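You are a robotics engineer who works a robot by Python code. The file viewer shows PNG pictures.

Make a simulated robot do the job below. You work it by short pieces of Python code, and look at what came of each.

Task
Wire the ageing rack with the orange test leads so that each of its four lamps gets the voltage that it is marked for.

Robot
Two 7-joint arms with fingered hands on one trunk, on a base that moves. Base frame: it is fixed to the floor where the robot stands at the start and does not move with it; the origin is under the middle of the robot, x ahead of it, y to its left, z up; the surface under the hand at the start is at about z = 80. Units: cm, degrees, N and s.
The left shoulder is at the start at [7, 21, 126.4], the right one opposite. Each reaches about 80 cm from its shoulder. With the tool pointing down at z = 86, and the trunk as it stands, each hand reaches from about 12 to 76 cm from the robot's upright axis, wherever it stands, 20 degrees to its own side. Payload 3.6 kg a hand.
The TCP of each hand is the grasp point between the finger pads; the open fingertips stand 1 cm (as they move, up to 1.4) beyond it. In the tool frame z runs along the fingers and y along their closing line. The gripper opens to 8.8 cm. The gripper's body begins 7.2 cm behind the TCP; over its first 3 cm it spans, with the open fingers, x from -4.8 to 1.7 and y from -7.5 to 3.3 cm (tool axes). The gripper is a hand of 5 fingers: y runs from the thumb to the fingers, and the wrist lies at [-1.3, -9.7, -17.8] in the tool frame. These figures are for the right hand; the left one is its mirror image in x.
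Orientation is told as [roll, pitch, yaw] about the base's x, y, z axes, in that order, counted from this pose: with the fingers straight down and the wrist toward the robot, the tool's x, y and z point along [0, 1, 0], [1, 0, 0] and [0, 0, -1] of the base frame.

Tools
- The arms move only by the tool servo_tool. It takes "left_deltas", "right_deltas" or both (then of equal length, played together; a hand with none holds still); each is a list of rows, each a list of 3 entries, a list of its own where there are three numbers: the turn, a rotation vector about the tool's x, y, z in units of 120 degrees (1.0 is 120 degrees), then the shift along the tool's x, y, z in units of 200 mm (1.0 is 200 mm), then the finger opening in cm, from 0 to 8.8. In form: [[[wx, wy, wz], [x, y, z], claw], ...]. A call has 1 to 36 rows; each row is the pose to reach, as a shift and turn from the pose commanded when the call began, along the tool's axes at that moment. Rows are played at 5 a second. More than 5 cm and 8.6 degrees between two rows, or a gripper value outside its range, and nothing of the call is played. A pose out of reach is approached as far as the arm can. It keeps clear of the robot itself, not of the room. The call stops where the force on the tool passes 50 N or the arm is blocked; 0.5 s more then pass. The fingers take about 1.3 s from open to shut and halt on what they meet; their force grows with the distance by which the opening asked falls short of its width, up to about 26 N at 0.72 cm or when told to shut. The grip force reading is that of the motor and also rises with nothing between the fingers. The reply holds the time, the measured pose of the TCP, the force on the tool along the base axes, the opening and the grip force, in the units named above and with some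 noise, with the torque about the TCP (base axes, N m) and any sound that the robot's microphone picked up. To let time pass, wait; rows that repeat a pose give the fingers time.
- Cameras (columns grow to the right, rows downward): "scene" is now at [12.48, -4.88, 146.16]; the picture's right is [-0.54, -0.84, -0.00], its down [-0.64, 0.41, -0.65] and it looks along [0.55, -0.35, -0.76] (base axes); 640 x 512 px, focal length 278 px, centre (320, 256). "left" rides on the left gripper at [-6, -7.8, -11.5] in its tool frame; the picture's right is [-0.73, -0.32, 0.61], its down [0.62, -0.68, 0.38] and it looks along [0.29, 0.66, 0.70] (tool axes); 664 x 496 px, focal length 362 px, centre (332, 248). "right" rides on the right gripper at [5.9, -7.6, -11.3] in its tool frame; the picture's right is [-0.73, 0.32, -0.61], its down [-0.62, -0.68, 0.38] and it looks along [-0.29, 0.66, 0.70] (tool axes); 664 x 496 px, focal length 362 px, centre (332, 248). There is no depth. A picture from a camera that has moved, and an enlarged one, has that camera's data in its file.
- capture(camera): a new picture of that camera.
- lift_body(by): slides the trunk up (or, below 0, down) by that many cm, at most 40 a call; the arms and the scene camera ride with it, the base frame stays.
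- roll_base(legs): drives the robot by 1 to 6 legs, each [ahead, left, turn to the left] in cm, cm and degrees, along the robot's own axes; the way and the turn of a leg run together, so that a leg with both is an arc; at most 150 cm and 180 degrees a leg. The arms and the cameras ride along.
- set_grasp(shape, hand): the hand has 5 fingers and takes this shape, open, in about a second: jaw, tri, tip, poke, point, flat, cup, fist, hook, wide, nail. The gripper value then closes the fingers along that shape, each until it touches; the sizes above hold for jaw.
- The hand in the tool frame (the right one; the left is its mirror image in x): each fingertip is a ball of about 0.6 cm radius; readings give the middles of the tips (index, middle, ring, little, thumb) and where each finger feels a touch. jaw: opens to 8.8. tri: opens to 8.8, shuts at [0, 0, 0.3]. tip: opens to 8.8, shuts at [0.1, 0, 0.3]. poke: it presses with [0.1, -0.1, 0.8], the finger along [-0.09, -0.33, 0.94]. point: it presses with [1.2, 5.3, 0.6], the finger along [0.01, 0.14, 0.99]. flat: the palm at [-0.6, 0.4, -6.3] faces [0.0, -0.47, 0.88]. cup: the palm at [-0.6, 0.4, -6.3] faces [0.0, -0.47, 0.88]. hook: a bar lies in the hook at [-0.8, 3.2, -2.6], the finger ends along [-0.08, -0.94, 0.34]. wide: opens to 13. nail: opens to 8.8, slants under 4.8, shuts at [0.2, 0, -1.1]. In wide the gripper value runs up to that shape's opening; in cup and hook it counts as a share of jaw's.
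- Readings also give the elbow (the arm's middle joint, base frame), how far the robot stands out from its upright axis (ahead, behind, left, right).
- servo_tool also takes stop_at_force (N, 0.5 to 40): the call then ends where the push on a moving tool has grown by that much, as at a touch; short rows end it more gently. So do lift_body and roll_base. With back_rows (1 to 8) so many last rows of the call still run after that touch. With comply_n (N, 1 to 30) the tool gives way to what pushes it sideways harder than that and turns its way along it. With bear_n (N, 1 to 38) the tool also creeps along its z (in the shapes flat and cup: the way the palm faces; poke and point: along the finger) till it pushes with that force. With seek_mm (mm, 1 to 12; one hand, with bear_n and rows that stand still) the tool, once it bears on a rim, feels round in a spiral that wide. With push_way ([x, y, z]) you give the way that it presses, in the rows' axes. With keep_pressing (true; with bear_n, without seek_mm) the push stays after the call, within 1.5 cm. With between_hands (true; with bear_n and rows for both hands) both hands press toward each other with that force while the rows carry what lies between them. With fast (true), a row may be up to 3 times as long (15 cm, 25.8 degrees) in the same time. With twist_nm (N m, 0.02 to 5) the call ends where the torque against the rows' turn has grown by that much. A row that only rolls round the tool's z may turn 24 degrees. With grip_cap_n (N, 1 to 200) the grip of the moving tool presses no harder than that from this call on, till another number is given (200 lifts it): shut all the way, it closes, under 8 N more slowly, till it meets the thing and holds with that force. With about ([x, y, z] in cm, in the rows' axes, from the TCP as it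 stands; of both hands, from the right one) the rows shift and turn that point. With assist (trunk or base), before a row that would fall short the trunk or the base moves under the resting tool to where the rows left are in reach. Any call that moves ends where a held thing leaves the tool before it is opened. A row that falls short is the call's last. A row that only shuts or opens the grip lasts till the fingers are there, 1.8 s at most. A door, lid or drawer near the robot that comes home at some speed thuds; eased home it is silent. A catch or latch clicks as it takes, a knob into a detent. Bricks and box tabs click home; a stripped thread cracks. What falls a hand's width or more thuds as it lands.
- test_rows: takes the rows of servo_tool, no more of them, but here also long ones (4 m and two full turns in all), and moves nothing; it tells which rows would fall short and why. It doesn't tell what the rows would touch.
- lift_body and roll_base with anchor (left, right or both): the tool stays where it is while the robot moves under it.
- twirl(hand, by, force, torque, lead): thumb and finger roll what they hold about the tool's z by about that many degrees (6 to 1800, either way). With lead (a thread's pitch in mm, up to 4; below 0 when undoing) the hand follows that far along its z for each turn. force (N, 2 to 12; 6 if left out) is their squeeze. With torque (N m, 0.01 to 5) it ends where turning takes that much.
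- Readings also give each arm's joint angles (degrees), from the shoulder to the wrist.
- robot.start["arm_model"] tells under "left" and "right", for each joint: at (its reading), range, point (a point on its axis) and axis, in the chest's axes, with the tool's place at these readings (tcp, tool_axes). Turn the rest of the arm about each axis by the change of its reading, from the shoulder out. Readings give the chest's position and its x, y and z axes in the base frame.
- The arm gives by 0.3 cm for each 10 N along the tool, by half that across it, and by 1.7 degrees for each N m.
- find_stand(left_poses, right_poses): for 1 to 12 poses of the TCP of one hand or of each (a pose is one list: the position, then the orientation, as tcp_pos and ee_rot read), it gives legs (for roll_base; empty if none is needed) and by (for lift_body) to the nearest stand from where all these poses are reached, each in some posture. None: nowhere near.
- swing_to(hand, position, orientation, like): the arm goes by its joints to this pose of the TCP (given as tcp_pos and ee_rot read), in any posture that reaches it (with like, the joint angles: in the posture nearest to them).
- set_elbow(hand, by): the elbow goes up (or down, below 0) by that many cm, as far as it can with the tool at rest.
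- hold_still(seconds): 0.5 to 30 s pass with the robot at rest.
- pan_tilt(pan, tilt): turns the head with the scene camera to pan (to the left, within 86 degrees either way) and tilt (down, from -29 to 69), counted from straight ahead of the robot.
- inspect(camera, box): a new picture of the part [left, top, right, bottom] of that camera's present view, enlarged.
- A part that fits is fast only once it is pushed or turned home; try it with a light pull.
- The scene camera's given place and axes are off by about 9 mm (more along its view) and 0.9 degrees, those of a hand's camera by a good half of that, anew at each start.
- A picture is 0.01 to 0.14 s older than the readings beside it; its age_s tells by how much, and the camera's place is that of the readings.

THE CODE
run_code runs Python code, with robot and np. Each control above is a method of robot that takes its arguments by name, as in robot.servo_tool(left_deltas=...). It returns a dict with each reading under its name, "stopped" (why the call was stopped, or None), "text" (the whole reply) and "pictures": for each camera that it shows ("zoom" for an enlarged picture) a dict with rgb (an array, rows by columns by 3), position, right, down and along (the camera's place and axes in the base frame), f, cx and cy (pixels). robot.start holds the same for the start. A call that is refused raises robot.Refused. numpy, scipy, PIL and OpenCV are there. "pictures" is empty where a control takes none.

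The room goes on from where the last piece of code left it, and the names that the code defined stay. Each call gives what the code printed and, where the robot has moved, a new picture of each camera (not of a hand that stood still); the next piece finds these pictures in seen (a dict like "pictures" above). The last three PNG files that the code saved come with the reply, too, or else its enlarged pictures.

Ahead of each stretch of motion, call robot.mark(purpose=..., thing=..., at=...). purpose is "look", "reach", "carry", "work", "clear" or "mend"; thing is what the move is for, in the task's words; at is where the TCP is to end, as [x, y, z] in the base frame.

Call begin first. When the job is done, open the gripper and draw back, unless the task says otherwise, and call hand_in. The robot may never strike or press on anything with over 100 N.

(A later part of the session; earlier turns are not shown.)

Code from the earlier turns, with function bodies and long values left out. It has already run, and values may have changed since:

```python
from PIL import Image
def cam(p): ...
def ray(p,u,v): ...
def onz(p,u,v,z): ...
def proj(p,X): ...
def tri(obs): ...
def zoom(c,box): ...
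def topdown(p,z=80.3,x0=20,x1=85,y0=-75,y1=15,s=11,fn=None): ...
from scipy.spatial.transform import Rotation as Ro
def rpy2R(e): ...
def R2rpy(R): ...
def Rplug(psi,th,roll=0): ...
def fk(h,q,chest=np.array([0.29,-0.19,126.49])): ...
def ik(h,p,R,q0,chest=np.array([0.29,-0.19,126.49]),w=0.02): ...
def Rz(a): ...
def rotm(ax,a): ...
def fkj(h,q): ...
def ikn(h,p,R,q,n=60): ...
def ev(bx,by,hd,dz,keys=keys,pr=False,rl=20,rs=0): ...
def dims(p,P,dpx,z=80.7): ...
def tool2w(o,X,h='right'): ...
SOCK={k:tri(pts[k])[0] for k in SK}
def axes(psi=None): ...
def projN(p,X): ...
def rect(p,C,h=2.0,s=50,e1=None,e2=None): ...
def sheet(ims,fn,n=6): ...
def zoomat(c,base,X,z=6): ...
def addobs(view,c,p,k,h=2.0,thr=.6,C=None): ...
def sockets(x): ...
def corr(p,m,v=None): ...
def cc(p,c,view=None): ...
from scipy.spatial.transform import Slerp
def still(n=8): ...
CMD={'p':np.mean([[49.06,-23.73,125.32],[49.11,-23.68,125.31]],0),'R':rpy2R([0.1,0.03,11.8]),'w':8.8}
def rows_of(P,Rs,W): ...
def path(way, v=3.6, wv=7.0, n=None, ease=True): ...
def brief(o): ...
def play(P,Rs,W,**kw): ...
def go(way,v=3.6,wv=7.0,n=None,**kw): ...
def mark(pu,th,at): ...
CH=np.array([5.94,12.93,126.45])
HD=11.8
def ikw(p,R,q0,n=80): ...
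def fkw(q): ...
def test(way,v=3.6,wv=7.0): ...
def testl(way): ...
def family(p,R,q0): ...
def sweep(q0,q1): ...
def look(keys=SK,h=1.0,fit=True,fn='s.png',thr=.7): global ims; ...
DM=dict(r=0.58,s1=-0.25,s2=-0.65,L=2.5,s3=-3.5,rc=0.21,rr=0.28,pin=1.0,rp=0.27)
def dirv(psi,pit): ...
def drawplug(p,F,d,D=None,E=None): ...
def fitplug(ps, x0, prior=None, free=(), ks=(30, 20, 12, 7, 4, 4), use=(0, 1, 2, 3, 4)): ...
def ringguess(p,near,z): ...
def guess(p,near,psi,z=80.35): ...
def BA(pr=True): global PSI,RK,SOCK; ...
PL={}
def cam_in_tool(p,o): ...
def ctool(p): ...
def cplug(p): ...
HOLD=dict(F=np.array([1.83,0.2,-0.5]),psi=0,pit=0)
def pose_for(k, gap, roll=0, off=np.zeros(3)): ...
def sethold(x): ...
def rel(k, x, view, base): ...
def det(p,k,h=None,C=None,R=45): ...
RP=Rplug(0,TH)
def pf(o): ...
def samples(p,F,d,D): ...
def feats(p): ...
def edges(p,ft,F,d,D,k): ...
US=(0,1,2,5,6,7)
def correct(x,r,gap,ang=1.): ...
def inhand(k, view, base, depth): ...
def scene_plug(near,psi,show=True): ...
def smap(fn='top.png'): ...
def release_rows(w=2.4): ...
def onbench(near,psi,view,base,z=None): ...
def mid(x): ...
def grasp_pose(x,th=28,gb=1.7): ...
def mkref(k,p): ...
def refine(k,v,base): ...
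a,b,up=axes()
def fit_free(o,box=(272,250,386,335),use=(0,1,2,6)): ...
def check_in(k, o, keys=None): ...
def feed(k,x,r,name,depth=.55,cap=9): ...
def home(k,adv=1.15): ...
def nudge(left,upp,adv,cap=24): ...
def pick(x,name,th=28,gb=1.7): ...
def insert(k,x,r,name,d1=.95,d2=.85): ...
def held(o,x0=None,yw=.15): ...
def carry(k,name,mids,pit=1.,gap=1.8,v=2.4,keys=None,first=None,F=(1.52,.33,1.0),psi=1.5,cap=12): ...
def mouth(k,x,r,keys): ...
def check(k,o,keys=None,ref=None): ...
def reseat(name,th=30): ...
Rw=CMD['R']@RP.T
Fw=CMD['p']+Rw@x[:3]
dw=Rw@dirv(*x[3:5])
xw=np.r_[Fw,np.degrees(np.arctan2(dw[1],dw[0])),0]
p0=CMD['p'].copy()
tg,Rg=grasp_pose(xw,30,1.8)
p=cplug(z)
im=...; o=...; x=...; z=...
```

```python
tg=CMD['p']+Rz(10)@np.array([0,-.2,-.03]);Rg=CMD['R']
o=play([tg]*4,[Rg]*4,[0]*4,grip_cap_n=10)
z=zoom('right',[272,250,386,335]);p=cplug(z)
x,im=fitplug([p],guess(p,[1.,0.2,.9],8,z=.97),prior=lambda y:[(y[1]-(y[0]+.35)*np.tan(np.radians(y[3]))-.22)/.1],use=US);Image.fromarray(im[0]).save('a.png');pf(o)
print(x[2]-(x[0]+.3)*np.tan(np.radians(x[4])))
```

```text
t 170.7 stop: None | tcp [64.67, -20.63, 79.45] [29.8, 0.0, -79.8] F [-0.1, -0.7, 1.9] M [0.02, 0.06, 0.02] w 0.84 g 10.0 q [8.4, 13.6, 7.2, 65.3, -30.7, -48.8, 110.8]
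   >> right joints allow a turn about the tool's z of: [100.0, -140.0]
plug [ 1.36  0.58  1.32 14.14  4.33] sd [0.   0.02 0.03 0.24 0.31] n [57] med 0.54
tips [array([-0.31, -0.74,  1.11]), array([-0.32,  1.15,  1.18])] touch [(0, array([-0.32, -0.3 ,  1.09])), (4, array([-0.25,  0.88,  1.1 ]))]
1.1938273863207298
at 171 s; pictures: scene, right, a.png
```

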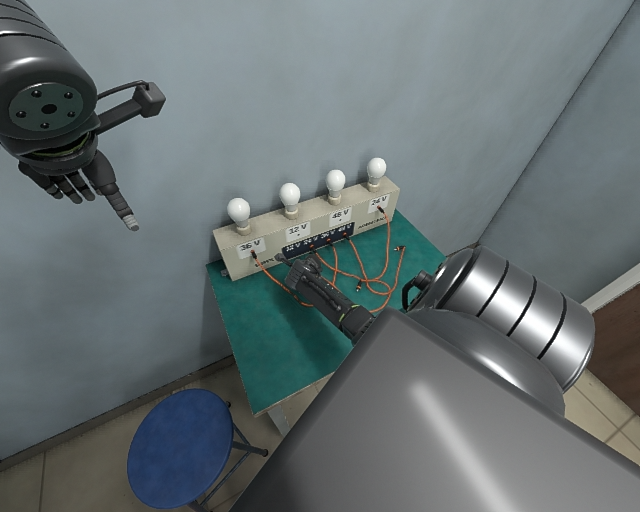

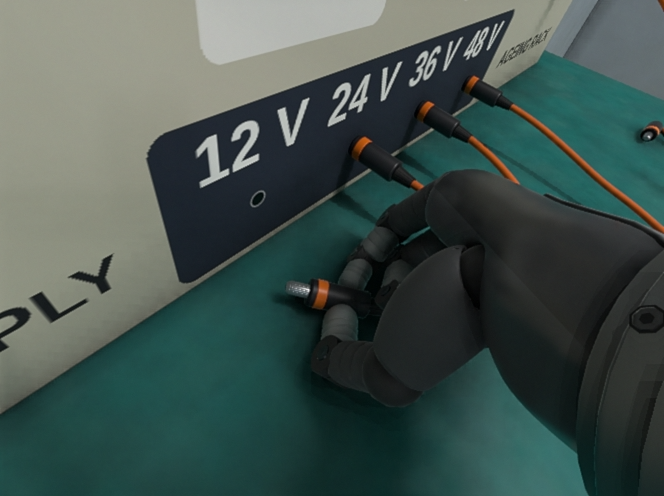

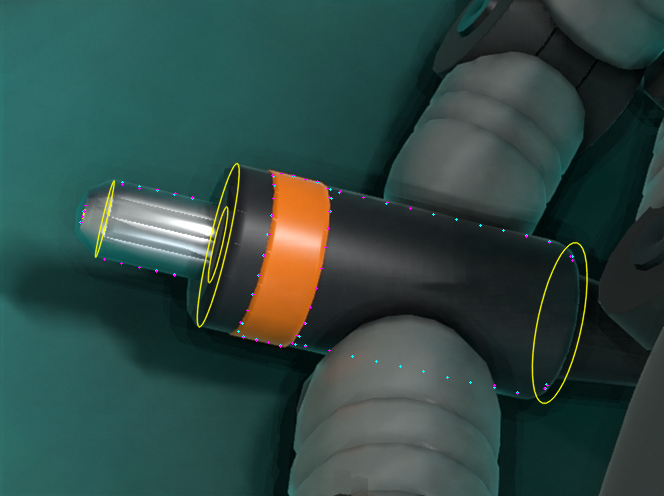

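```python
p0=CMD['p'].copy();pin=p0+Rz(10)@np.array([-.35,.2,0])
def about(an): return pin+Rz(an)@(p0-pin)
o=play([p0,about(6)+[0,0,.2],about(12)+[0,0,.2],about(16)+[0,0,.02]],[Rg,Rplug(16,30),Rplug(22,30),Rplug(26,30)],[1.6]*4);pf(o)
tg=CMD['p'].copy();Rg=CMD['R']
z=zoom('right',[272,240,400,336]);p=cplug(z)
x,im=fitplug([p],guess(p,[1.,0.2,.9],4,z=.99),prior=lambda y:[(y[2]-.97)/.03,(y[4]+2)/1.],use=US);Image.fromarray(im[0]).save('b.png')
if abs(x[3])<8:
    o=play([tg]*4,[Rg]*4,[0]*4,grip_cap_n=10);x,im,z=held(o);Image.fromarray(im).save('a.png')
```

```text
t 172.6 stop: None | tcp [64.71, -20.61, 79.42] [29.4, -0.1, -63.8] F [0.1, -0.7, 1.3] M [0.03, -0.01, 0.02] w 1.51 g 0.0 q [4.3, 20.5, 3.3, 67.6, -16.1, -38.9, 96.6]
   >> right joints allow a turn about the tool's z of: [100.0, -100.0]
tips [array([-0.26, -1.12,  1.23]), array([-0.43,  1.07,  1.28])] touch [(0, array([-0.34, -0.63,  1.1 ])), (4, array([-0.24,  0.53,  1.18]))]
plug [ 1.33 -0.01  1.03  7.76  3.62] sd [0.   0.02 0.03 0.25 0.35] n [64] med 0.18
t 174.7 stop: None | tcp [64.71, -20.59, 79.48] [29.6, -0.2, -64.0] F [0.5, 0.0, 1.5] M [0.0, 0.01, 0.01] w 0.82 g 4.8 q [4.3, 20.5, 3.3, 67.6, -16.1, -38.9, 96.7]
   >> right joints allow a turn about the tool's z of: [100.0, -100.0]
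plug [1.29 0.37 1.21 8.36 3.75] sd [0.   0.02 0.03 0.42 0.6 ] n [62] med 0.51
plug [1.28 0.37 1.22 7.18 2.15] sd [0.   0.01 0.02 0.22 0.3 ] n [59] med 0.26
tips [array([-0.23, -0.79,  1.19]), array([-0.4 ,  1.16,  1.22])] touch [(0, array([-0.26, -0.59,  1.05])), (4, array([-0.29,  0.72,  1.26]))]
centre at pinch: left 0.17 up 1.16
at 175 s; pictures: scene, right, b.png, a.png
```

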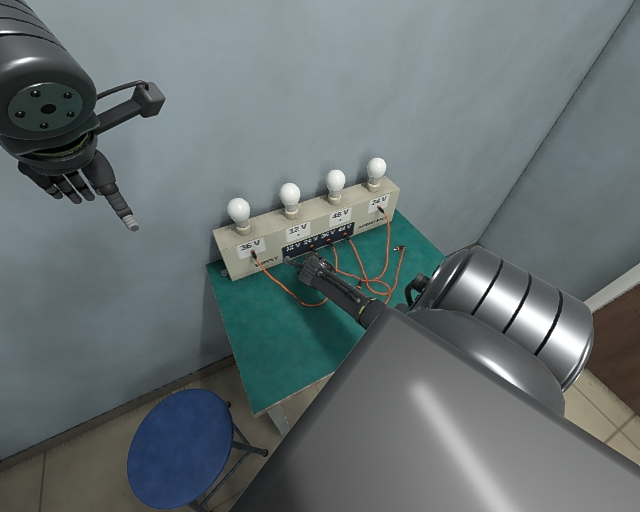

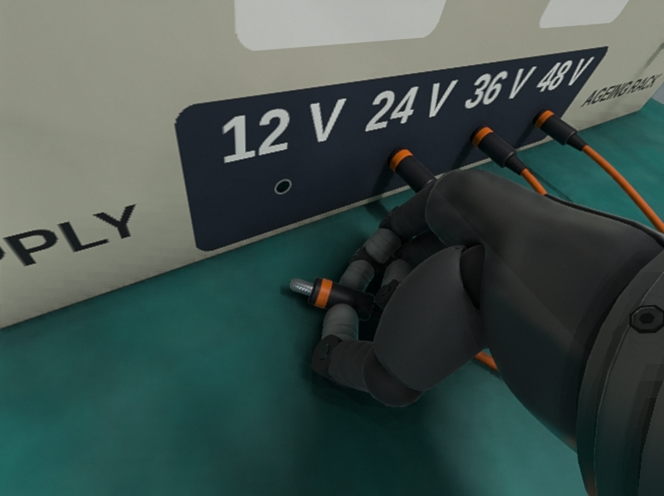

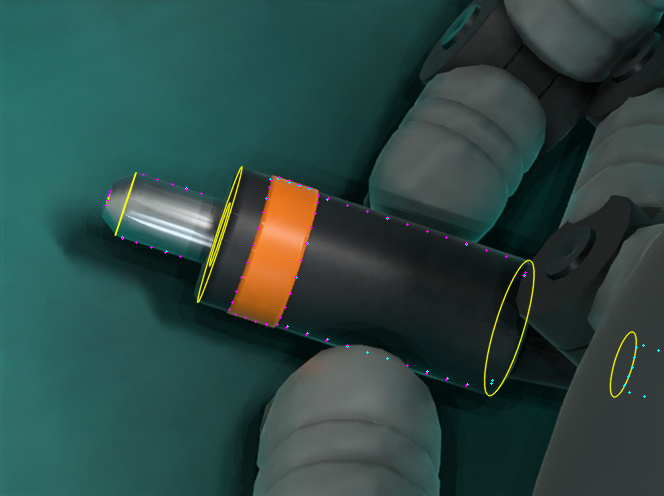

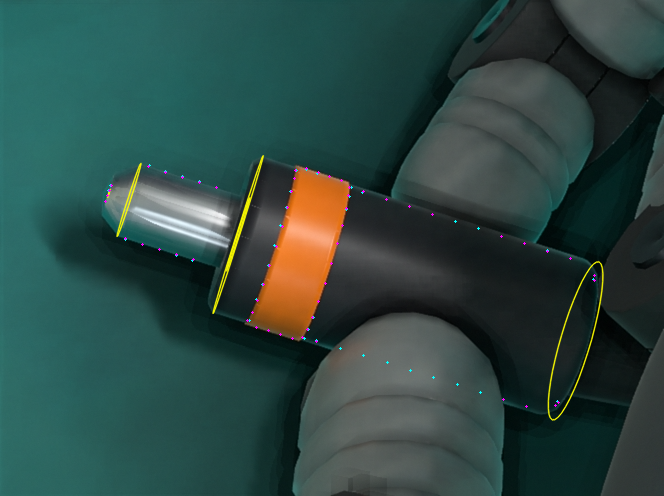

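```python
tg=CMD['p'].copy();Rg=CMD['R']
HOLD.update(F=np.array([1.28,.42,1.15]),psi=6.,pit=1.)
p1,R1=pose_for('S12',1.3);p1=p1-.05*b-.05*up
mark('carry','orange test lead (12 V), first plug',p1)
P,Rs,W=path([(tg+[0,0,1.3],Rplug(20,30),0),(p1,R1,0)],v=1.2,wv=6.5)
o=play([tg+[0,0,.3]]+list(P),[Rg]+list(Rs),[0]*(len(P)+1),grip_cap_n=11)
x,r=check('S12',o,['S12','L12'])
```

```text
t 177.2 stop: None | tcp [65.6, -20.62, 81.89] [26.9, -0.4, -107.2] F [0.1, -0.9, -0.8] M [-0.01, 0.01, -0.02] w 0.66 g 4.4 q [22.2, 9.3, 7.1, 54.2, -40.4, -71.7, 129.6]
   >> right joints allow a turn about the tool's z of: [80.0, -360.0]
rack [ 67.3  -30.47 -11.48  90.47  83.17  14.99   6.4 ] sd [0.04 0.03 0.06 0.13 0.13] | right mount [-0.23  0.08 -1.54 -0.12 -0.21  0.01] | last view [ 0.15  0.02 -0.02  0.01 -0.01  0.03]
res rms 0.004 max 0.015 [] cost 47.3 133
view offset [ 0.15  0.02 -0.02  0.01 -0.01  0.03] -> [ 0.08  0.07  0.04 -0.01 -0.26  0.11] corr 0.8
plug [ 1.3   0.44  1.16 10.49  5.28] sd [0.   0.02 0.04 0.4  0.59] n [61] med 0.32
plug [1.27 0.46 1.2  8.65 2.54] sd [0.   0.02 0.03 0.25 0.36] n [57] med 0.5
tips [array([-0.2 , -0.76,  0.98]), array([-0.4 ,  1.16,  1.22])] touch [(0, array([-0.31, -0.44,  1.05])), (4, array([-0.36,  0.73,  1.04]))]
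centre at pinch: left 0.22 up 1.13
S12 gap,left,up,yaw,pitch [1.38 0.24 0.14 2.94 1.48]
at 178 s; pictures: scene, right, s.png, a.png
```

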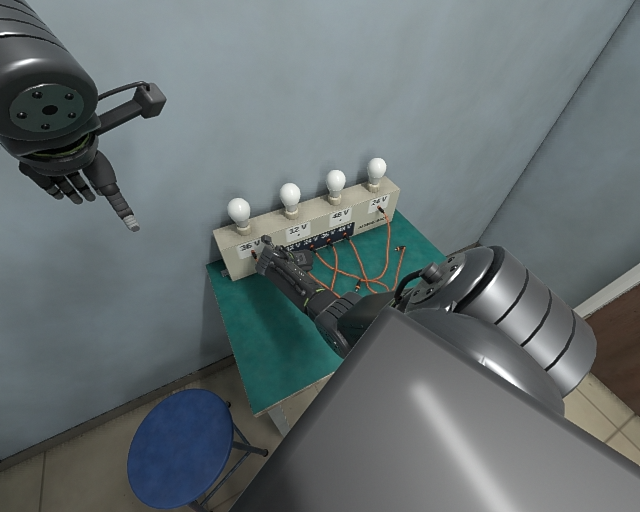

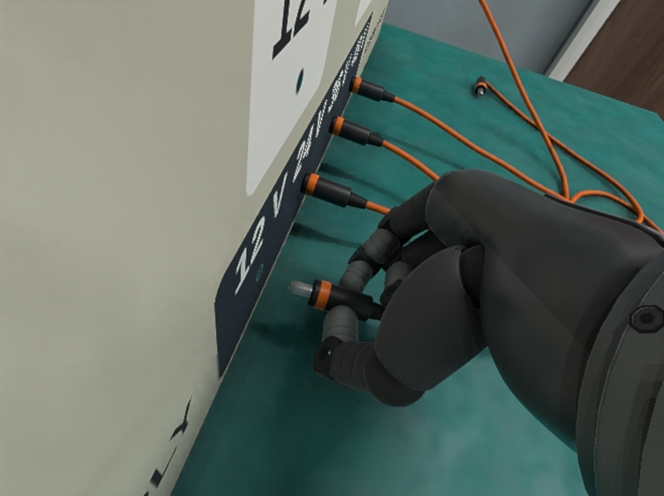

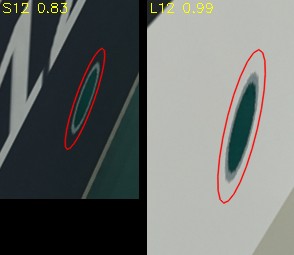

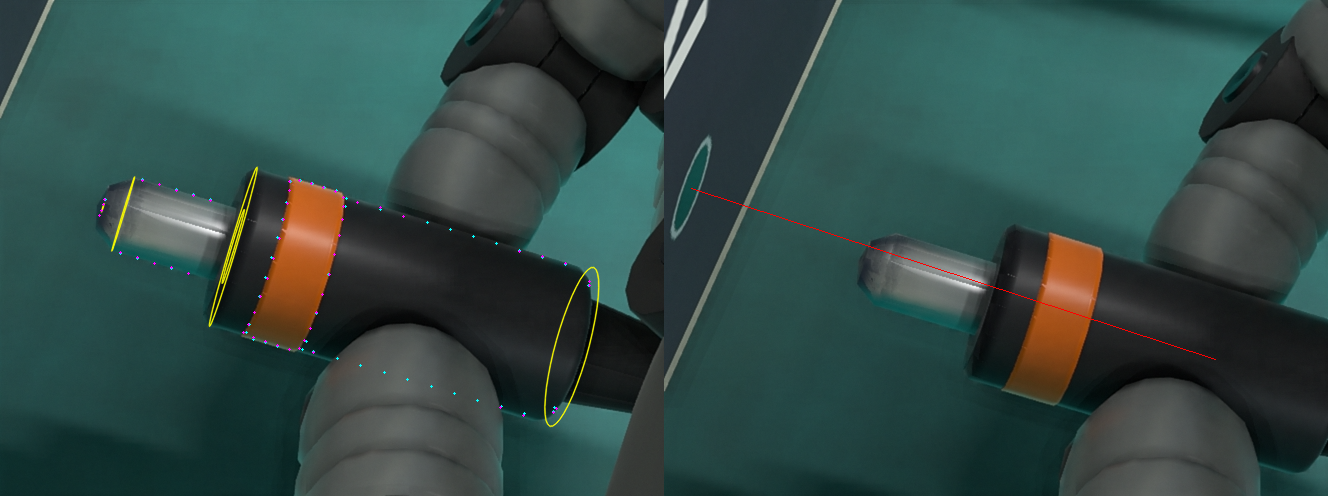

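```python
r2_=r.copy();r2_[1:3]*=.8
p1,R1=correct(x,r2_,.3,.6)
tip=p1+R1@RP.T@(x[:3]+DM['pin']*dirv(*x[3:5]));Q=Ro.from_rotvec(a*np.radians(10)).as_matrix()
p1=tip+Q@(p1-tip);R1=Q@R1
testl([(p1,R1,0),(p1+2*a,R1,0)])
o=go([(p1,R1,0)],v=.7,wv=4,grip_cap_n=14)
x,r=check('S12',o,['S12','L12'])
```

```text
every row is in reach
t 178.9 stop: None | tcp [66.81, -20.8, 82.01] [24.8, 9.6, -109.3] F [0.7, -0.3, -0.1] M [-0.03, 0.03, -0.01] w 0.59 g 5.7 q [24.0, 10.1, 12.6, 54.2, -31.4, -69.8, 124.6]
   >> right joints allow a turn about the tool's z of: [50.0, -190.0]
rack [ 67.3  -30.47 -11.48  90.5   83.21  14.99   6.4 ] sd [0.04 0.03 0.06 0.12 0.12] | right mount [-0.23  0.06 -1.56 -0.12 -0.22  0.01] | last view [-0.02 -0.06 -0.1  -0.03 -0.05 -0.02]
res rms 0.004 max 0.016 [] cost 49.4 135
view offset [-0.02 -0.06 -0.1  -0.03 -0.05 -0.02] -> [-0.07 -0.01 -0.03 -0.02 -0.2  -0.01] corr 0.7
plug [1.31 0.37 1.15 9.97 4.61] sd [0.   0.02 0.03 0.4  0.59] n [60] med 0.32
plug [1.29 0.48 1.31 8.93 3.52] sd [0.   0.02 0.03 0.31 0.39] n [56] med 0.63
tips [array([-0.2 , -0.76,  0.98]), array([-0.4 ,  1.05,  1.16])] touch [(0, array([-0.26, -0.47,  1.14])), (4, array([-0.37,  0.68,  1.1 ]))]
centre at pinch: left 0.23 up 1.21
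S12 gap,left,up,yaw,pitch [0.26 0.08 0.16 1.02 1.69]
at 179 s; pictures: scene, right, s.png, a.png
```

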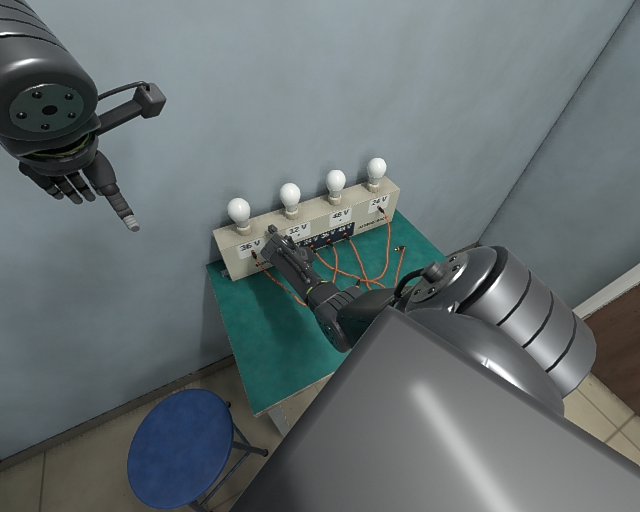

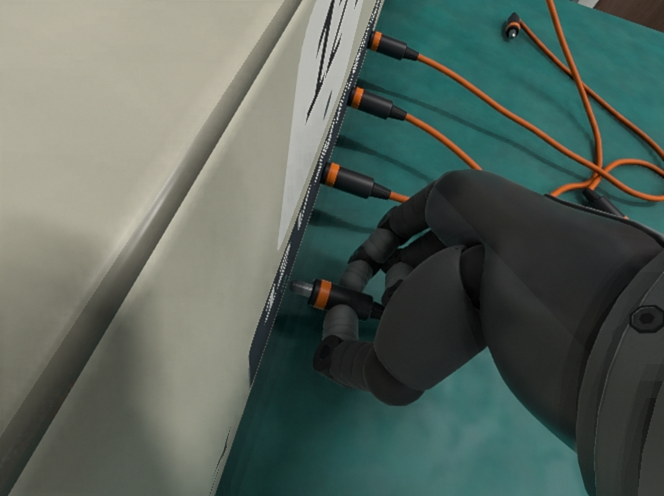

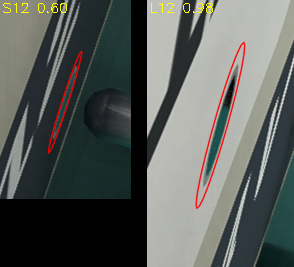

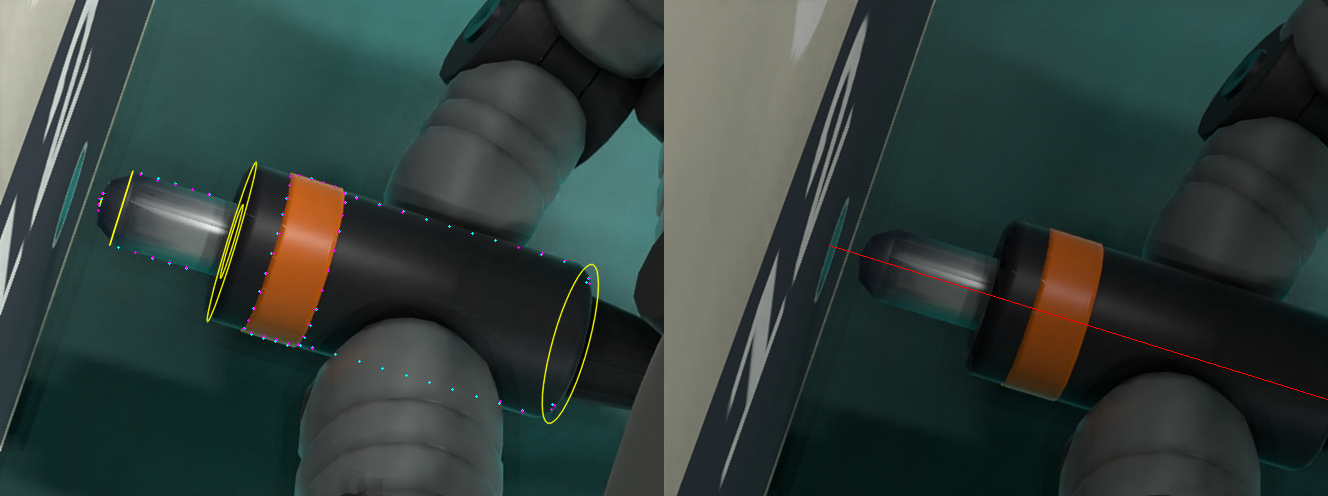

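```python
r[1:3]=[.04,.09]
o,x2=insert('S12',x,r,'orange test lead (12 V), first plug into the 12 V supply socket')
```

```text
t 180.5 stop: None | tcp [67.59, -20.95, 81.81] [24.0, 9.2, -109.9] F [-6.8, 2.1, -1.0] M [-0.03, -0.08, 0.02] w 0.69 g 15.6 q [27.8, 10.8, 12.3, 48.1, -32.1, -68.7, 125.7]
   >> right joints allow a turn about the tool's z of: [30.0, -180.0]
tips [array([-0.14, -0.74,  1.15]), array([-0.57,  0.96,  1.15])] touch [(0, array([-0.26, -0.51,  1.1 ])), (4, array([-0.38,  0.61,  1.07]))]
t 181.8 stop: None | tcp [68.12, -20.75, 81.84] [24.1, 9.1, -109.9] F [-16.9, 2.4, 0.4] M [-0.07, -0.18, 0.0] w 0.63 g 22.9 q [29.9, 11.1, 11.9, 44.2, -32.7, -67.4, 126.7]
   >> right joints allow a turn about the tool's z of: [20.0, -170.0]
Traceback (most recent call last):
  File "code82", line 11, in insert
    x2,im,z=fit_free(o);pf(o);Image.fromarray(im).save('a.png');F=np.array(o['right_force']);print('force along, left, up',F@a,F@b,F[2])
            ~~~~~~~~^^^
  File "code64", line 3, in fit_free
    x0=guess(p,[.9,0,.9],0,z=.95)
  File "code23", line 60, in guess
    X,dd=ringguess(p,near,z);d=dirv(psi,0);e=-dd-(-dd@d)*d;e/=np.linalg.norm(e)
         ~~~~~~~~~^^^^^^^^^^
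  File "code23", line 58, in ringguess
    i=min(c)[1];o_,d=ray(p,*(ce[i]+.5));return o_+d*(z-o_[2])/d[2],d
      ~~~^^^
ValueError: min() iterable argument is empty
at 182 s; pictures: scene, right, b.png
```

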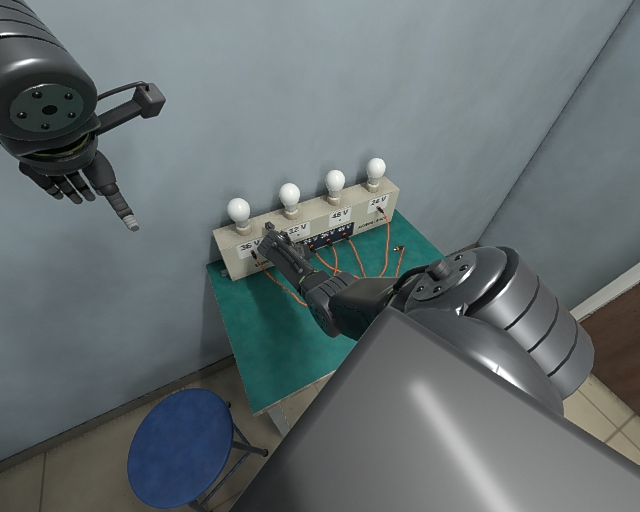

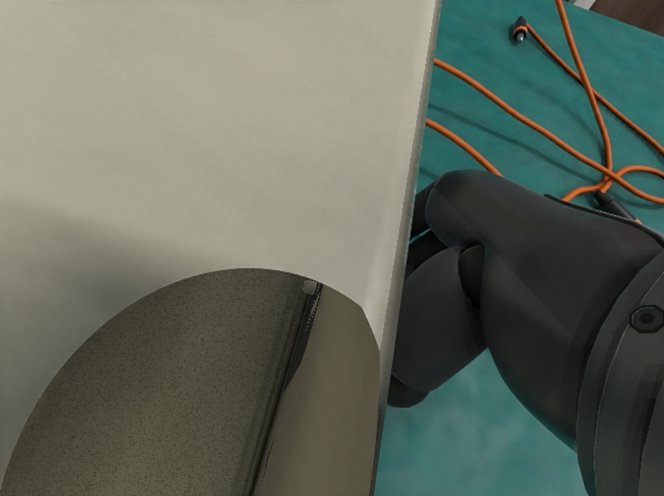

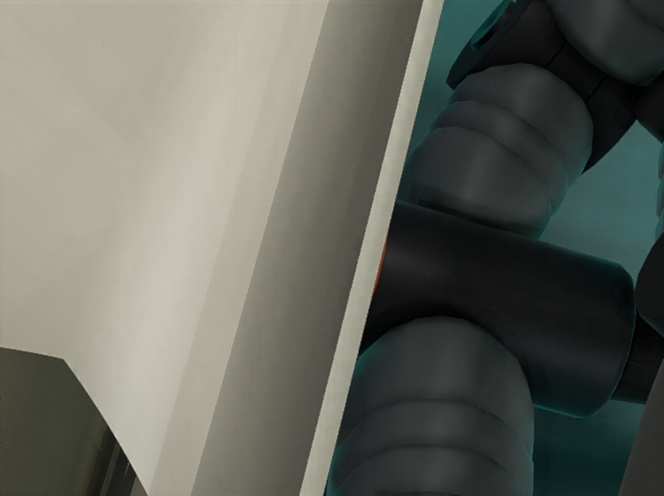

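```python
def nudge(left,upp,adv,cap=24):
    a,b,up=axes();p0=CMD['p'].copy();R1=CMD['R'];p1=p0+left*b+upp*up
    o=play([p1,p1+adv/3*a,p1+adv*2/3*a,p1+adv*a],[R1]*4,[0]*4,grip_cap_n=cap,stop_at_force=8)
    pf(o);F=np.array(o['right_force']);print('force along, left, up',F@a,F@b,F[2]);return o
o=nudge(.07,.08,.25)
```

```text
t 182.9 stop: None | tcp [68.53, -20.9, 81.84] [24.0, 9.1, -110.0] F [-16.7, 4.0, 0.8] M [-0.04, -0.19, -0.01] w 0.63 g 23.9 q [30.9, 11.3, 11.8, 42.9, -32.8, -67.0, 126.9]
   >> right joints allow a turn about the tool's z of: [20.0, -170.0]
   >> heard: snap
tips [array([-0.36, -0.82,  1.15]), array([-0.64,  1.  ,  1.19])] touch [(0, array([-0.27, -0.58,  1.11])), (4, array([-0.48,  0.59,  1.08]))]
force along, left, up -17.162023635794526 0.5957723763569822 0.8
at 183 s; pictures: scene, right
```

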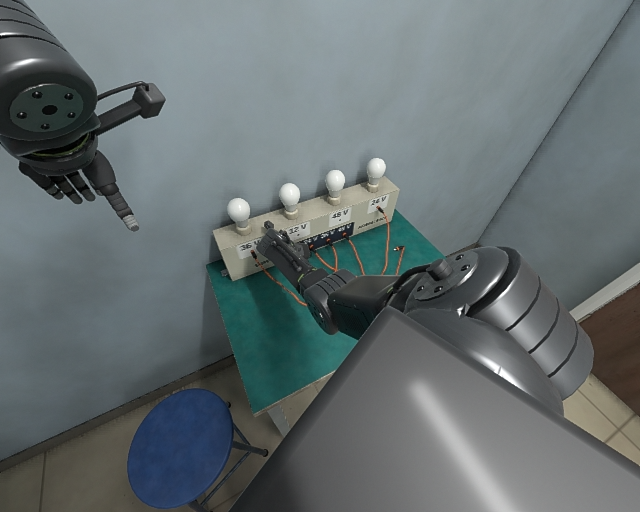

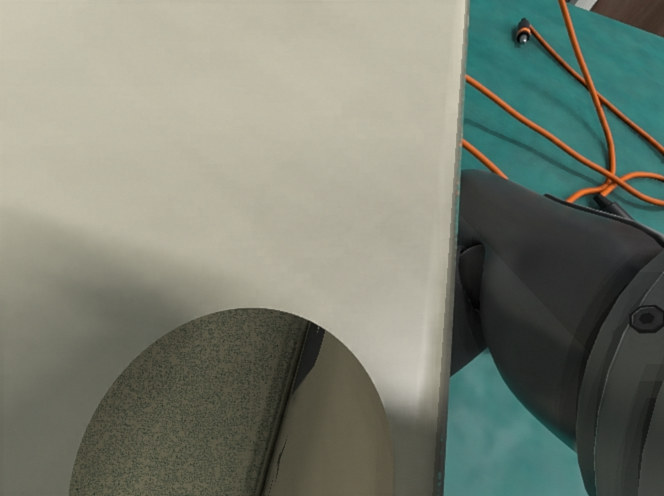

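```python
o=release_rows()
e=np.array([60,-19.5,88.5]);Re=Rplug(18,29)
mark('clear','seated plug',e)
o=go([(CMD['p']-2.6*a+2.8*up,CMD['R'],2.4),(e,Re,2.4)],v=2.6)
zz=zoom('scene',[335,230,440,314]);Image.fromarray(zz['rgb']).save('a.png')
topdown(cc(zz,'scene'),z=80.3,x0=30,x1=62,y0=-62,y1=-20,s=20,fn='b.png')
```

```text
t 185.3 stop: None | tcp [68.46, -20.8, 82.89] [24.0, 9.3, -109.8] F [0.7, 0.5, 0.4] M [0.0, 0.0, 0.0] w 2.38 g 0.1 q [28.8, 10.8, 12.4, 48.6, -32.0, -70.0, 124.5]
   >> right joints allow a turn about the tool's z of: [30.0, -180.0]
t 187.9 stop: None | tcp [60.06, -19.42, 88.56] [28.7, -0.2, -71.7] F [0.7, 0.1, 0.4] M [-0.03, 0.01, -0.04] w 2.38 g 0.1 q [-6.4, 17.7, 8.3, 98.6, -16.7, -63.6, 95.3]
   >> right joints allow a turn about the tool's z of: [180.0, -350.0]
at 188 s; pictures: scene, right, a.png, b.png
```

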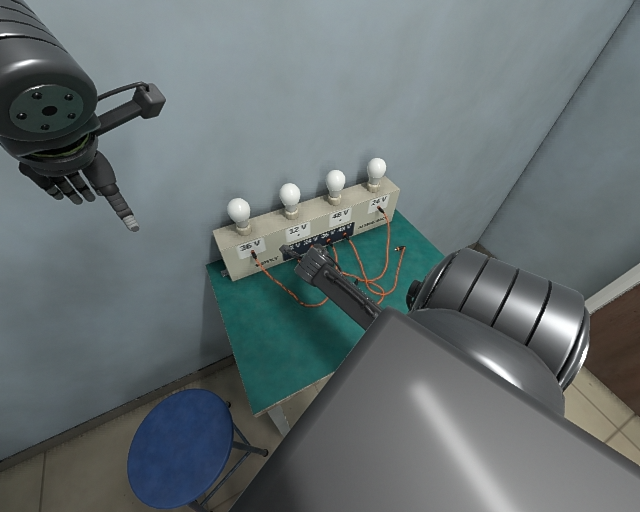

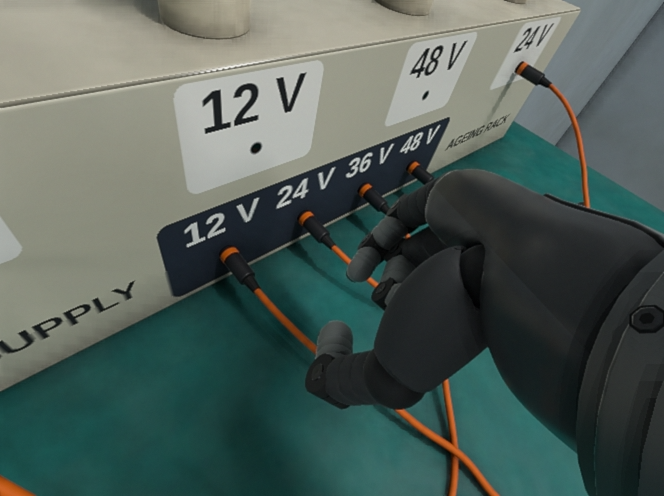

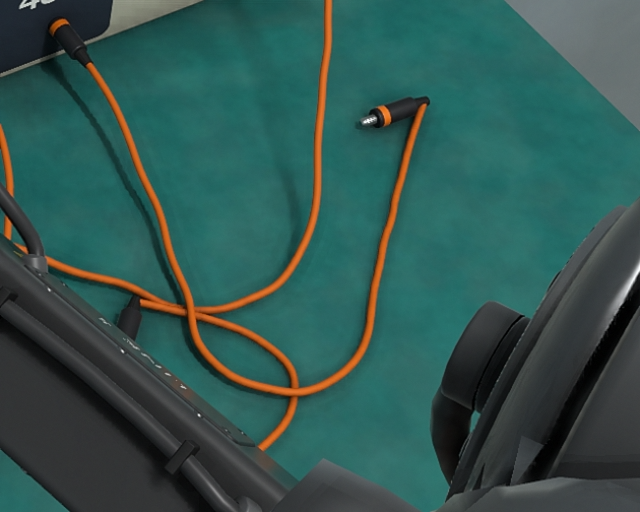

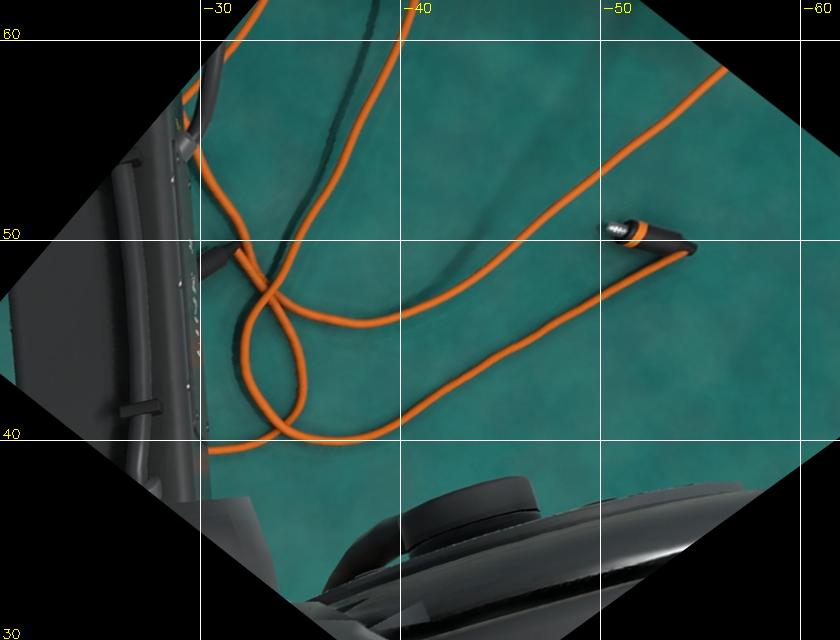

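```python
x,i1=scene_plug([50.1,-52.4,80.56],78);PL['D2']=x;Image.fromarray(i1).save('a.png')
PL['C1']=np.array([47.9,-29.0,80.56,122,0])
def marg(p,R,dz,q0):
    ch=np.array([5.94,12.93,126.45+dz]);q,e,P=ikn('right',Rz(-HD)@(p-ch),Rz(-HD)@R,q0,120)
    return q.round(),round(e,2)
for dz in(7,0,-6,-12):
    for hd in(122,112,100):
        xx=PL['C1'].copy();t,R=grasp_pose(xx,25,1.8);print('C1',dz,hd,*marg(t,Rplug(hd,25),dz,[-20,40,20,70,110,-50,-50]))
    for hd,th in((60,25),(40,22),(25,28)):
        t,R=grasp_pose(PL['D2'],th,1.4);print('D2',dz,hd,*marg(t,Rplug(hd,th),dz,[-20,40,20,60,40,-30,40]))
```

```text
plug [ 50.3  -51.    80.56  74.53   0.47] sd [0.03 0.03 0.01 1.35 0.31] n [53] med 0.19
C1 7 122 [ 28.  44. -31.   2. 124. -76. -95.] 0.12
C1 7 112 [  2.  50. -14.  36. 125. -59. -75.] 0.0
C1 7 100 [-10.  48.  -1.  49. 119. -48. -62.] 0.0
D2 7 60 [  8.  49.  15.   9. 117. -51. -59.] 9.14
D2 7 40 [ 16.  47.  28.   2. 100. -32. -52.] 4.49
D2 7 25 [ 11.  45.  32.  11.  96. -22. -34.] 1.98
C1 0 122 [ -7.  63. -15.  54. 130. -60. -71.] 0.0
C1 0 112 [-18.  60.  -2.  62. 125. -53. -61.] 0.0
C1 0 100 [-27.  55.  10.  70. 116. -45. -47.] 0.0
D2 0 60 [  1.  56.  10.  19. 120. -49. -48.] 3.12
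D2 0 40 [-16.  52.  21.  45.  88. -27.  -1.] 0.0
D2 0 25 [-19.  45.  30.  54.  59. -25.  33.] 0.0
C1 -6 122 [-24.  69.   1.  68. 131. -59. -62.] 0.0
C1 -6 112 [-33.  63.  15.  75. 122. -53. -51.] 0.0
C1 -6 100 [-36.  54.  26.  82. 107. -50. -35.] 0.0
D2 -6 60 [-15.  60.  23.  36. 112. -47. -34.] 0.0
D2 -6 40 [-25.  50.  39.  61.  68. -38.  14.] 0.0
D2 -6 25 [-23.  42.  43.  68.  49. -38.  39.] 0.0
C1 -12 122 [-40.  69.  24.  78. 125. -63. -53.] 0.0
C1 -12 112 [-41.  62.  32.  84. 114. -60. -40.] 0.0
C1 -12 100 [-41.  53.  38.  91. 101. -57. -25.] 0.0
D2 -12 60 [-30.  60.  40.  52. 102. -50. -19.] 0.0
D2 -12 40 [-30.  50.  48.  71.  63. -47.  21.] 0.0
D2 -12 25 [-28.  44.  50.  78.  48. -47.  44.] 0.0
at 188 s; pictures: a.png
```

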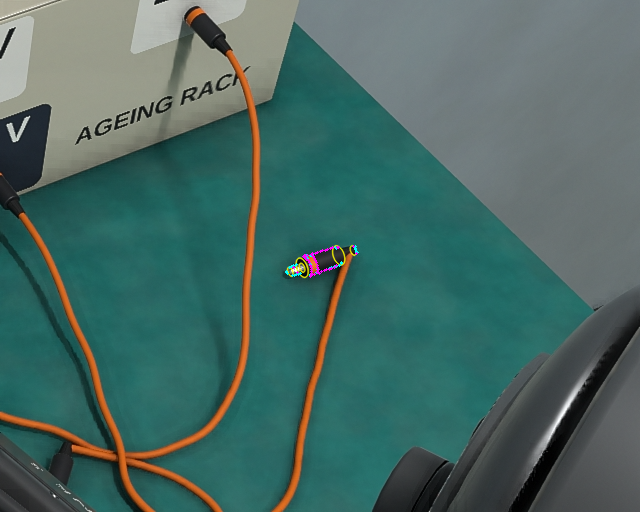

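```python
print(CMD, CH)
print({k:v.round(2) for k,v in SOCK.items()})
print(PL)
smap('top.png')
Image.fromarray(robot.capture(camera='scene')['pictures']['scene']['rgb']).save('sc.png')
Image.fromarray(robot.capture(camera='right')['pictures']['right']['rgb']).save('r.png')
```

```text
{'p': array([ 60. , -19.5,  88.5]), 'R': array([[ 0.83,  0.31,  0.46],
       [ 0.27, -0.95,  0.15],
       [ 0.48,  0.  , -0.87]]), 'w': 2.4} [  5.94  12.93 133.45]
{'L36': array([71.77, -8.44, 90.5 ]), 'L12': array([ 68.79, -23.12,  90.5 ]), 'L48': array([ 65.8 , -37.81,  90.5 ]), 'L24': array([ 62.82, -52.5 ,  90.5 ]), 'S12': array([ 69.21, -21.06,  83.21]), 'S24': array([ 67.93, -27.33,  83.21]), 'S36': array([ 66.66, -33.6 ,  83.21]), 'S48': array([ 65.39, -39.87,  83.21])}
{'B1': array([66.52, -8.79, 80.56, 16.55,  0.44]), 'B2': array([ 58.65, -35.58,  80.56, -41.66,   0.31]), 'A1': array([56.54,  2.42, 80.56, 85.53, -0.23]), 'A2': array([49.15,  3.05, 80.56, 85.67,  0.24]), 'D2': array([ 50.3 , -51.  ,  80.56,  74.53,   0.47]), 'D1': array([ 47.68, -43.65,  80.56,  18.2 ,  -0.62]), 'C2': array([ 35.72, -30.15,  80.56,  83.24,   0.39]), 'C1': array([ 47.9 , -29.  ,  80.56, 122.  ,   0.  ])}
at 188 s; pictures: top.png, sc.png, r.png
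```

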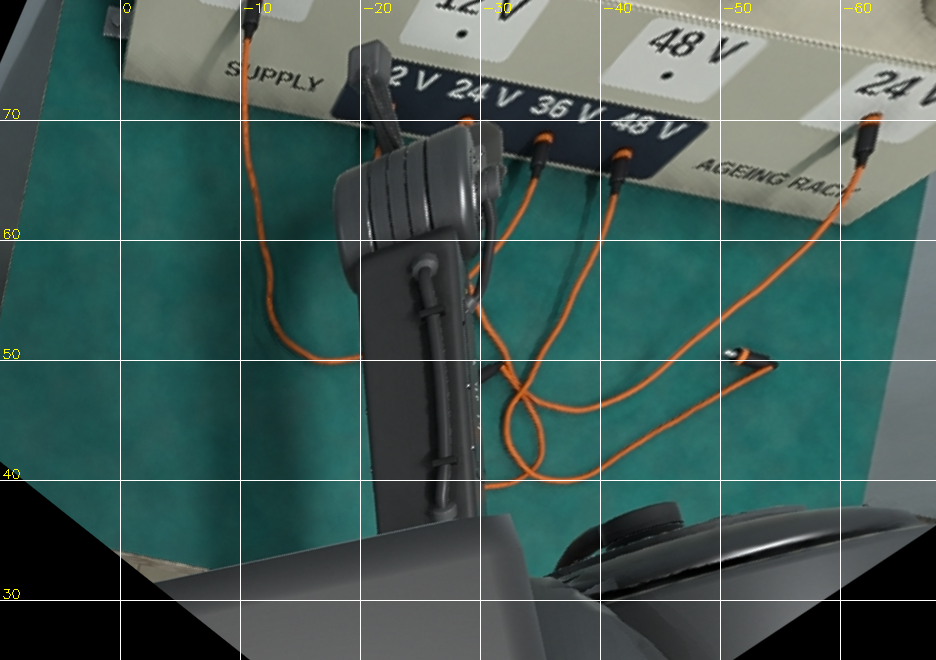

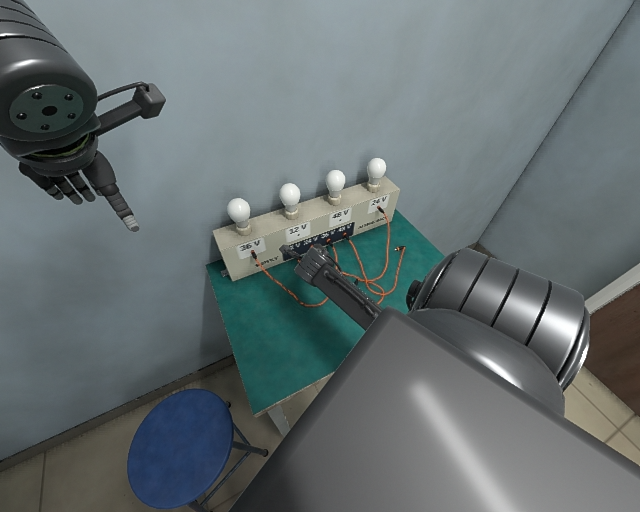

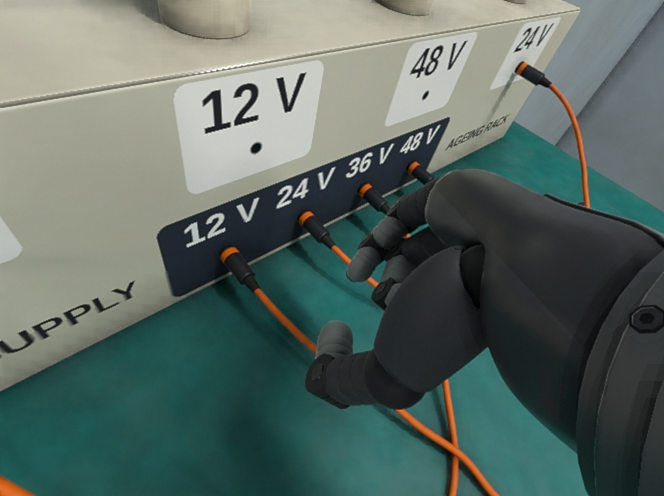

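```python
x=PL['C1'];tg,Rg=grasp_pose(x,24,1.8);print(tg)
way=[(np.array([53.5,-25.5,90.5]),Rplug(70,26),2.4),(tg+[0,0,10.5],Rg,2.4)]
r=test(way,v=3.6,wv=7.5);print(r['text'])
q0=np.array([-6,18,8,99,-17,-64,95.])
for dz in (0,-2,-4,-6):
    print(dz,marg(tg,Rg,dz,np.array([-7,63,-15,54,130,-60,-71.])))
am=robot.start['arm_model']['right'];print([j['range'] for j in am['joints']] if 'joints' in am else am)
```

```text
[ 48.77 -30.21  79.49]
18 rows: every row is in reach
every row is in reach
right fingertips at the last pose, as now bent (base frame): [[50.6, -29.4, 91.1], [49.9, -32.3, 93.4], [50.5, -33.7, 93.6], [50.9, -34.6, 93.7], [47.5, -31.5, 91.2]]
0 (array([ -9.,  63., -14.,  55., 130., -59., -71.]), np.float64(0.0))
-2 (array([-14.,  65.,  -9.,  61., 130., -58., -68.]), np.float64(0.0))
-4 (array([-20.,  67.,  -4.,  65., 130., -58., -65.]), np.float64(0.0))
-6 (array([-26.,  69.,   3.,  69., 130., -58., -62.]), np.float64(0.0))
{'at': [50.26, 124.22, -34.0, 119.78, 113.47, -60.13, 9.11], 'range': [[-66.0, 170.0], [-23.0, 147.0], [-147.0, 147.0], [2.0, 144.0], [-164.0, 164.0], [-81.0, 81.0], [-172.0, 172.0]], 'point': [[6.78, -14.0, 0.05], [6.78, -20.8, 0.06], [2.79, -28.4, 3.38], [-3.93, -47.06, 12.12], [5.41, -48.31, 14.64], [24.88, -45.58, 17.01], [28.2, -45.59, 12.63]], 'axis': [[0.0, -1.0, 0.0018], [-0.6379, -0.0014, -0.7701], [-0.4331, -0.8262, 0.3603], [-0.1712, 0.4678, 0.8671], [0.9832, 0.1379, 0.1197], [0.1265, -0.9871, 0.0982], [0.6038, -0.002, -0.7971]], 'slides': [False, False, False, False, False, False, False], 'tcp': [34.62, -44.37, -0.75], 'tool_axes': [[-0.0002, 1.0, -0.0026], [1.0, 0.0002, 0.0025], [0.0025, -0.0026, -1.0]]}
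at 188 s; pictures: scene
```

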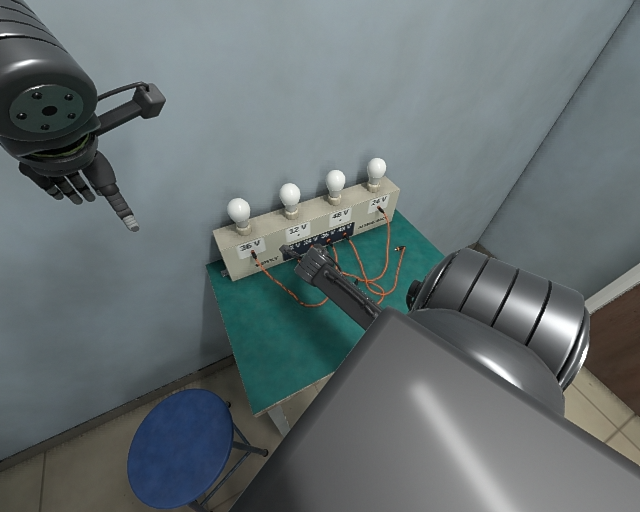

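```python
mark('reach','loose plug of the 12 V lead',tg+[0,0,3.5])
o=go(way,v=3.6,wv=7.5)
if not o['stopped']:
    o=robot.lift_body(by=-7);print(o['text'][:600]);CMD['p']=CMD['p']+[0,0,-7];CH=CH+[0,0,-7]
    print(CMD['p'],o['right_tcp_pos'])
    Image.fromarray(zoom('right',[200,200,460,400])['rgb']).save('a.png')
```

```text
t 191.8 stop: None | tcp [48.89, -30.09, 90.11] [24.2, 0.2, 32.0] F [1.0, 0.2, -1.1] M [-0.02, 0.03, 0.04] w 2.38 g 0.0 q [-0.9, 80.1, -43.8, 65.9, -20.0, 49.1, 100.9]
   >> right joints allow a turn about the tool's z of: [30.0, -30.0]
time: 193.2
left_tcp_pos: [55.81, 13.29, 122.52]
left_ee_rot: [0.1, 0.1, 11.8]
left_force: [0.7, -0.7, 0.2]
left_moment: [0.01, 0.01, -0.01]
left_gripper_width: 8.76
left_grasp_force: 0.2
left_shape: jaw
left_fingertips: [[-0.45, 4.91, 0.14], [0.92, 5.08, 0.29], [2.3, 4.87, 0.05], [3.66, 4.85, -1.6], [-0.02, -4.94, 0.1]]
left_joint angles: [121.8, 3.7, -98.9, 91.9, 84.4, -81.0, 89.0]
left_elbow: [34.48, 39.75, 141.93]
right_tcp_pos: [48.89, -30.03, 83.12]
right_ee_rot: [24.2, 0.1, 32.0]
right_force: [0.4, -1.0, -0.7]
right_moment: [0.01, 0.0, 0.0]
right_gripper_width: 2.38
right_grasp_force: 0
[ 48.77 -30.21  82.99] [48.89, -30.03, 83.12]
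at 193 s; pictures: scene, right, left, a.png
```

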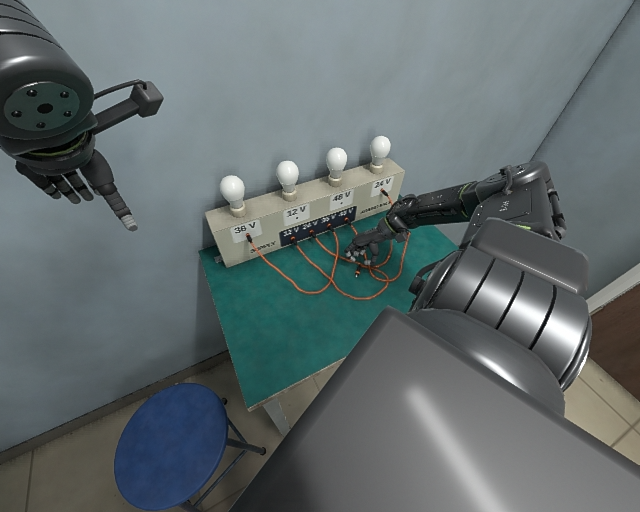

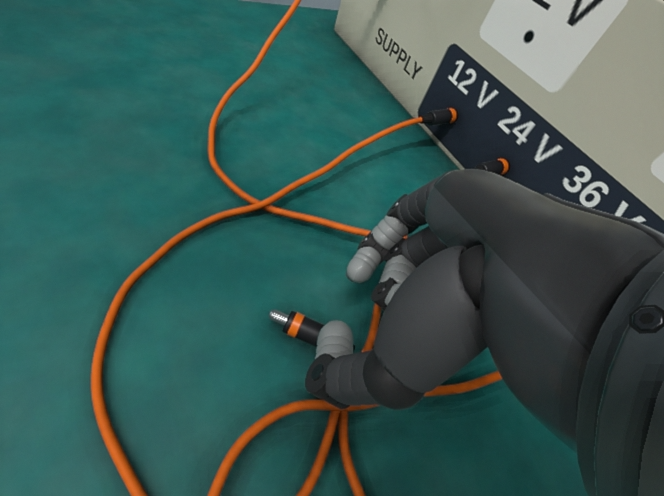

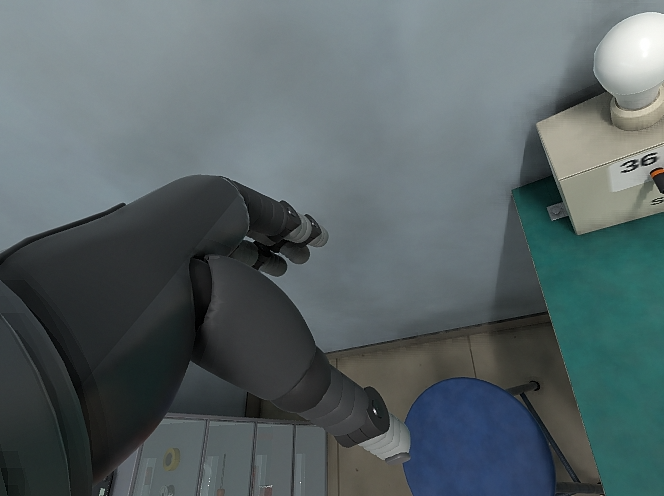

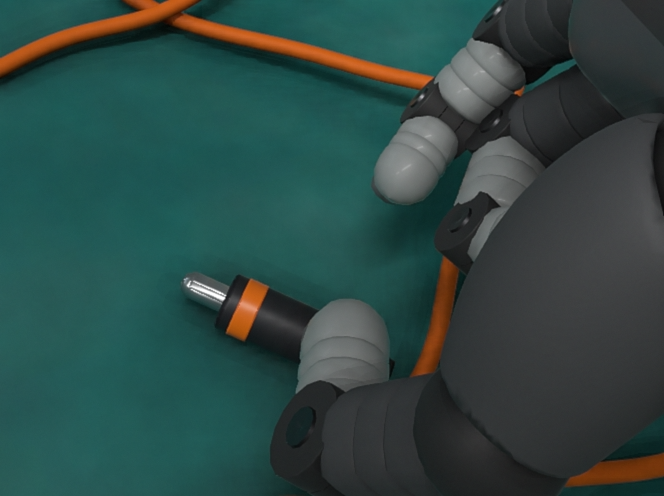

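```python
v,base=look(['L12'],thr=.6,fn='s.png')
x,im=onbench(mid(PL['C1']),122,v,base);print(x)
xs,ims_=scene_plug(mid(x),x[3]);print(xs)
sheet([im,ims_],'a.png')
pb=cc(base,'right',v);topdown(pb,z=80.25,x0=36,x1=66,y0=-42,y1=-12,s=25,fn='top2.png')
smap('top.png')
```

```text
rack [ 67.3  -30.47 -11.48  90.5   83.21  14.99   6.4 ] sd [0.03 0.03 0.06 0.12 0.12] | right mount [-0.23  0.06 -1.56 -0.12 -0.22  0.01] | last view [-0.    0.01 -0.   -0.    0.    0.01]
res rms 0.004 max 0.016 [] cost 49.4 136
plug [ 47.69 -28.7   80.56 122.7    0.34] sd [0.   0.   0.01 0.26 0.29] n [56] med 0.13
[ 47.69 -28.7   80.56 122.7    0.34]
plug [ 47.72 -28.72  80.56 122.6   -3.22] sd [0.03 0.02 0.01 1.03 0.84] n [62] med 0.19
[ 47.72 -28.72  80.56 122.6   -3.22]
at 193 s; pictures: a.png, top2.png, top.png
```

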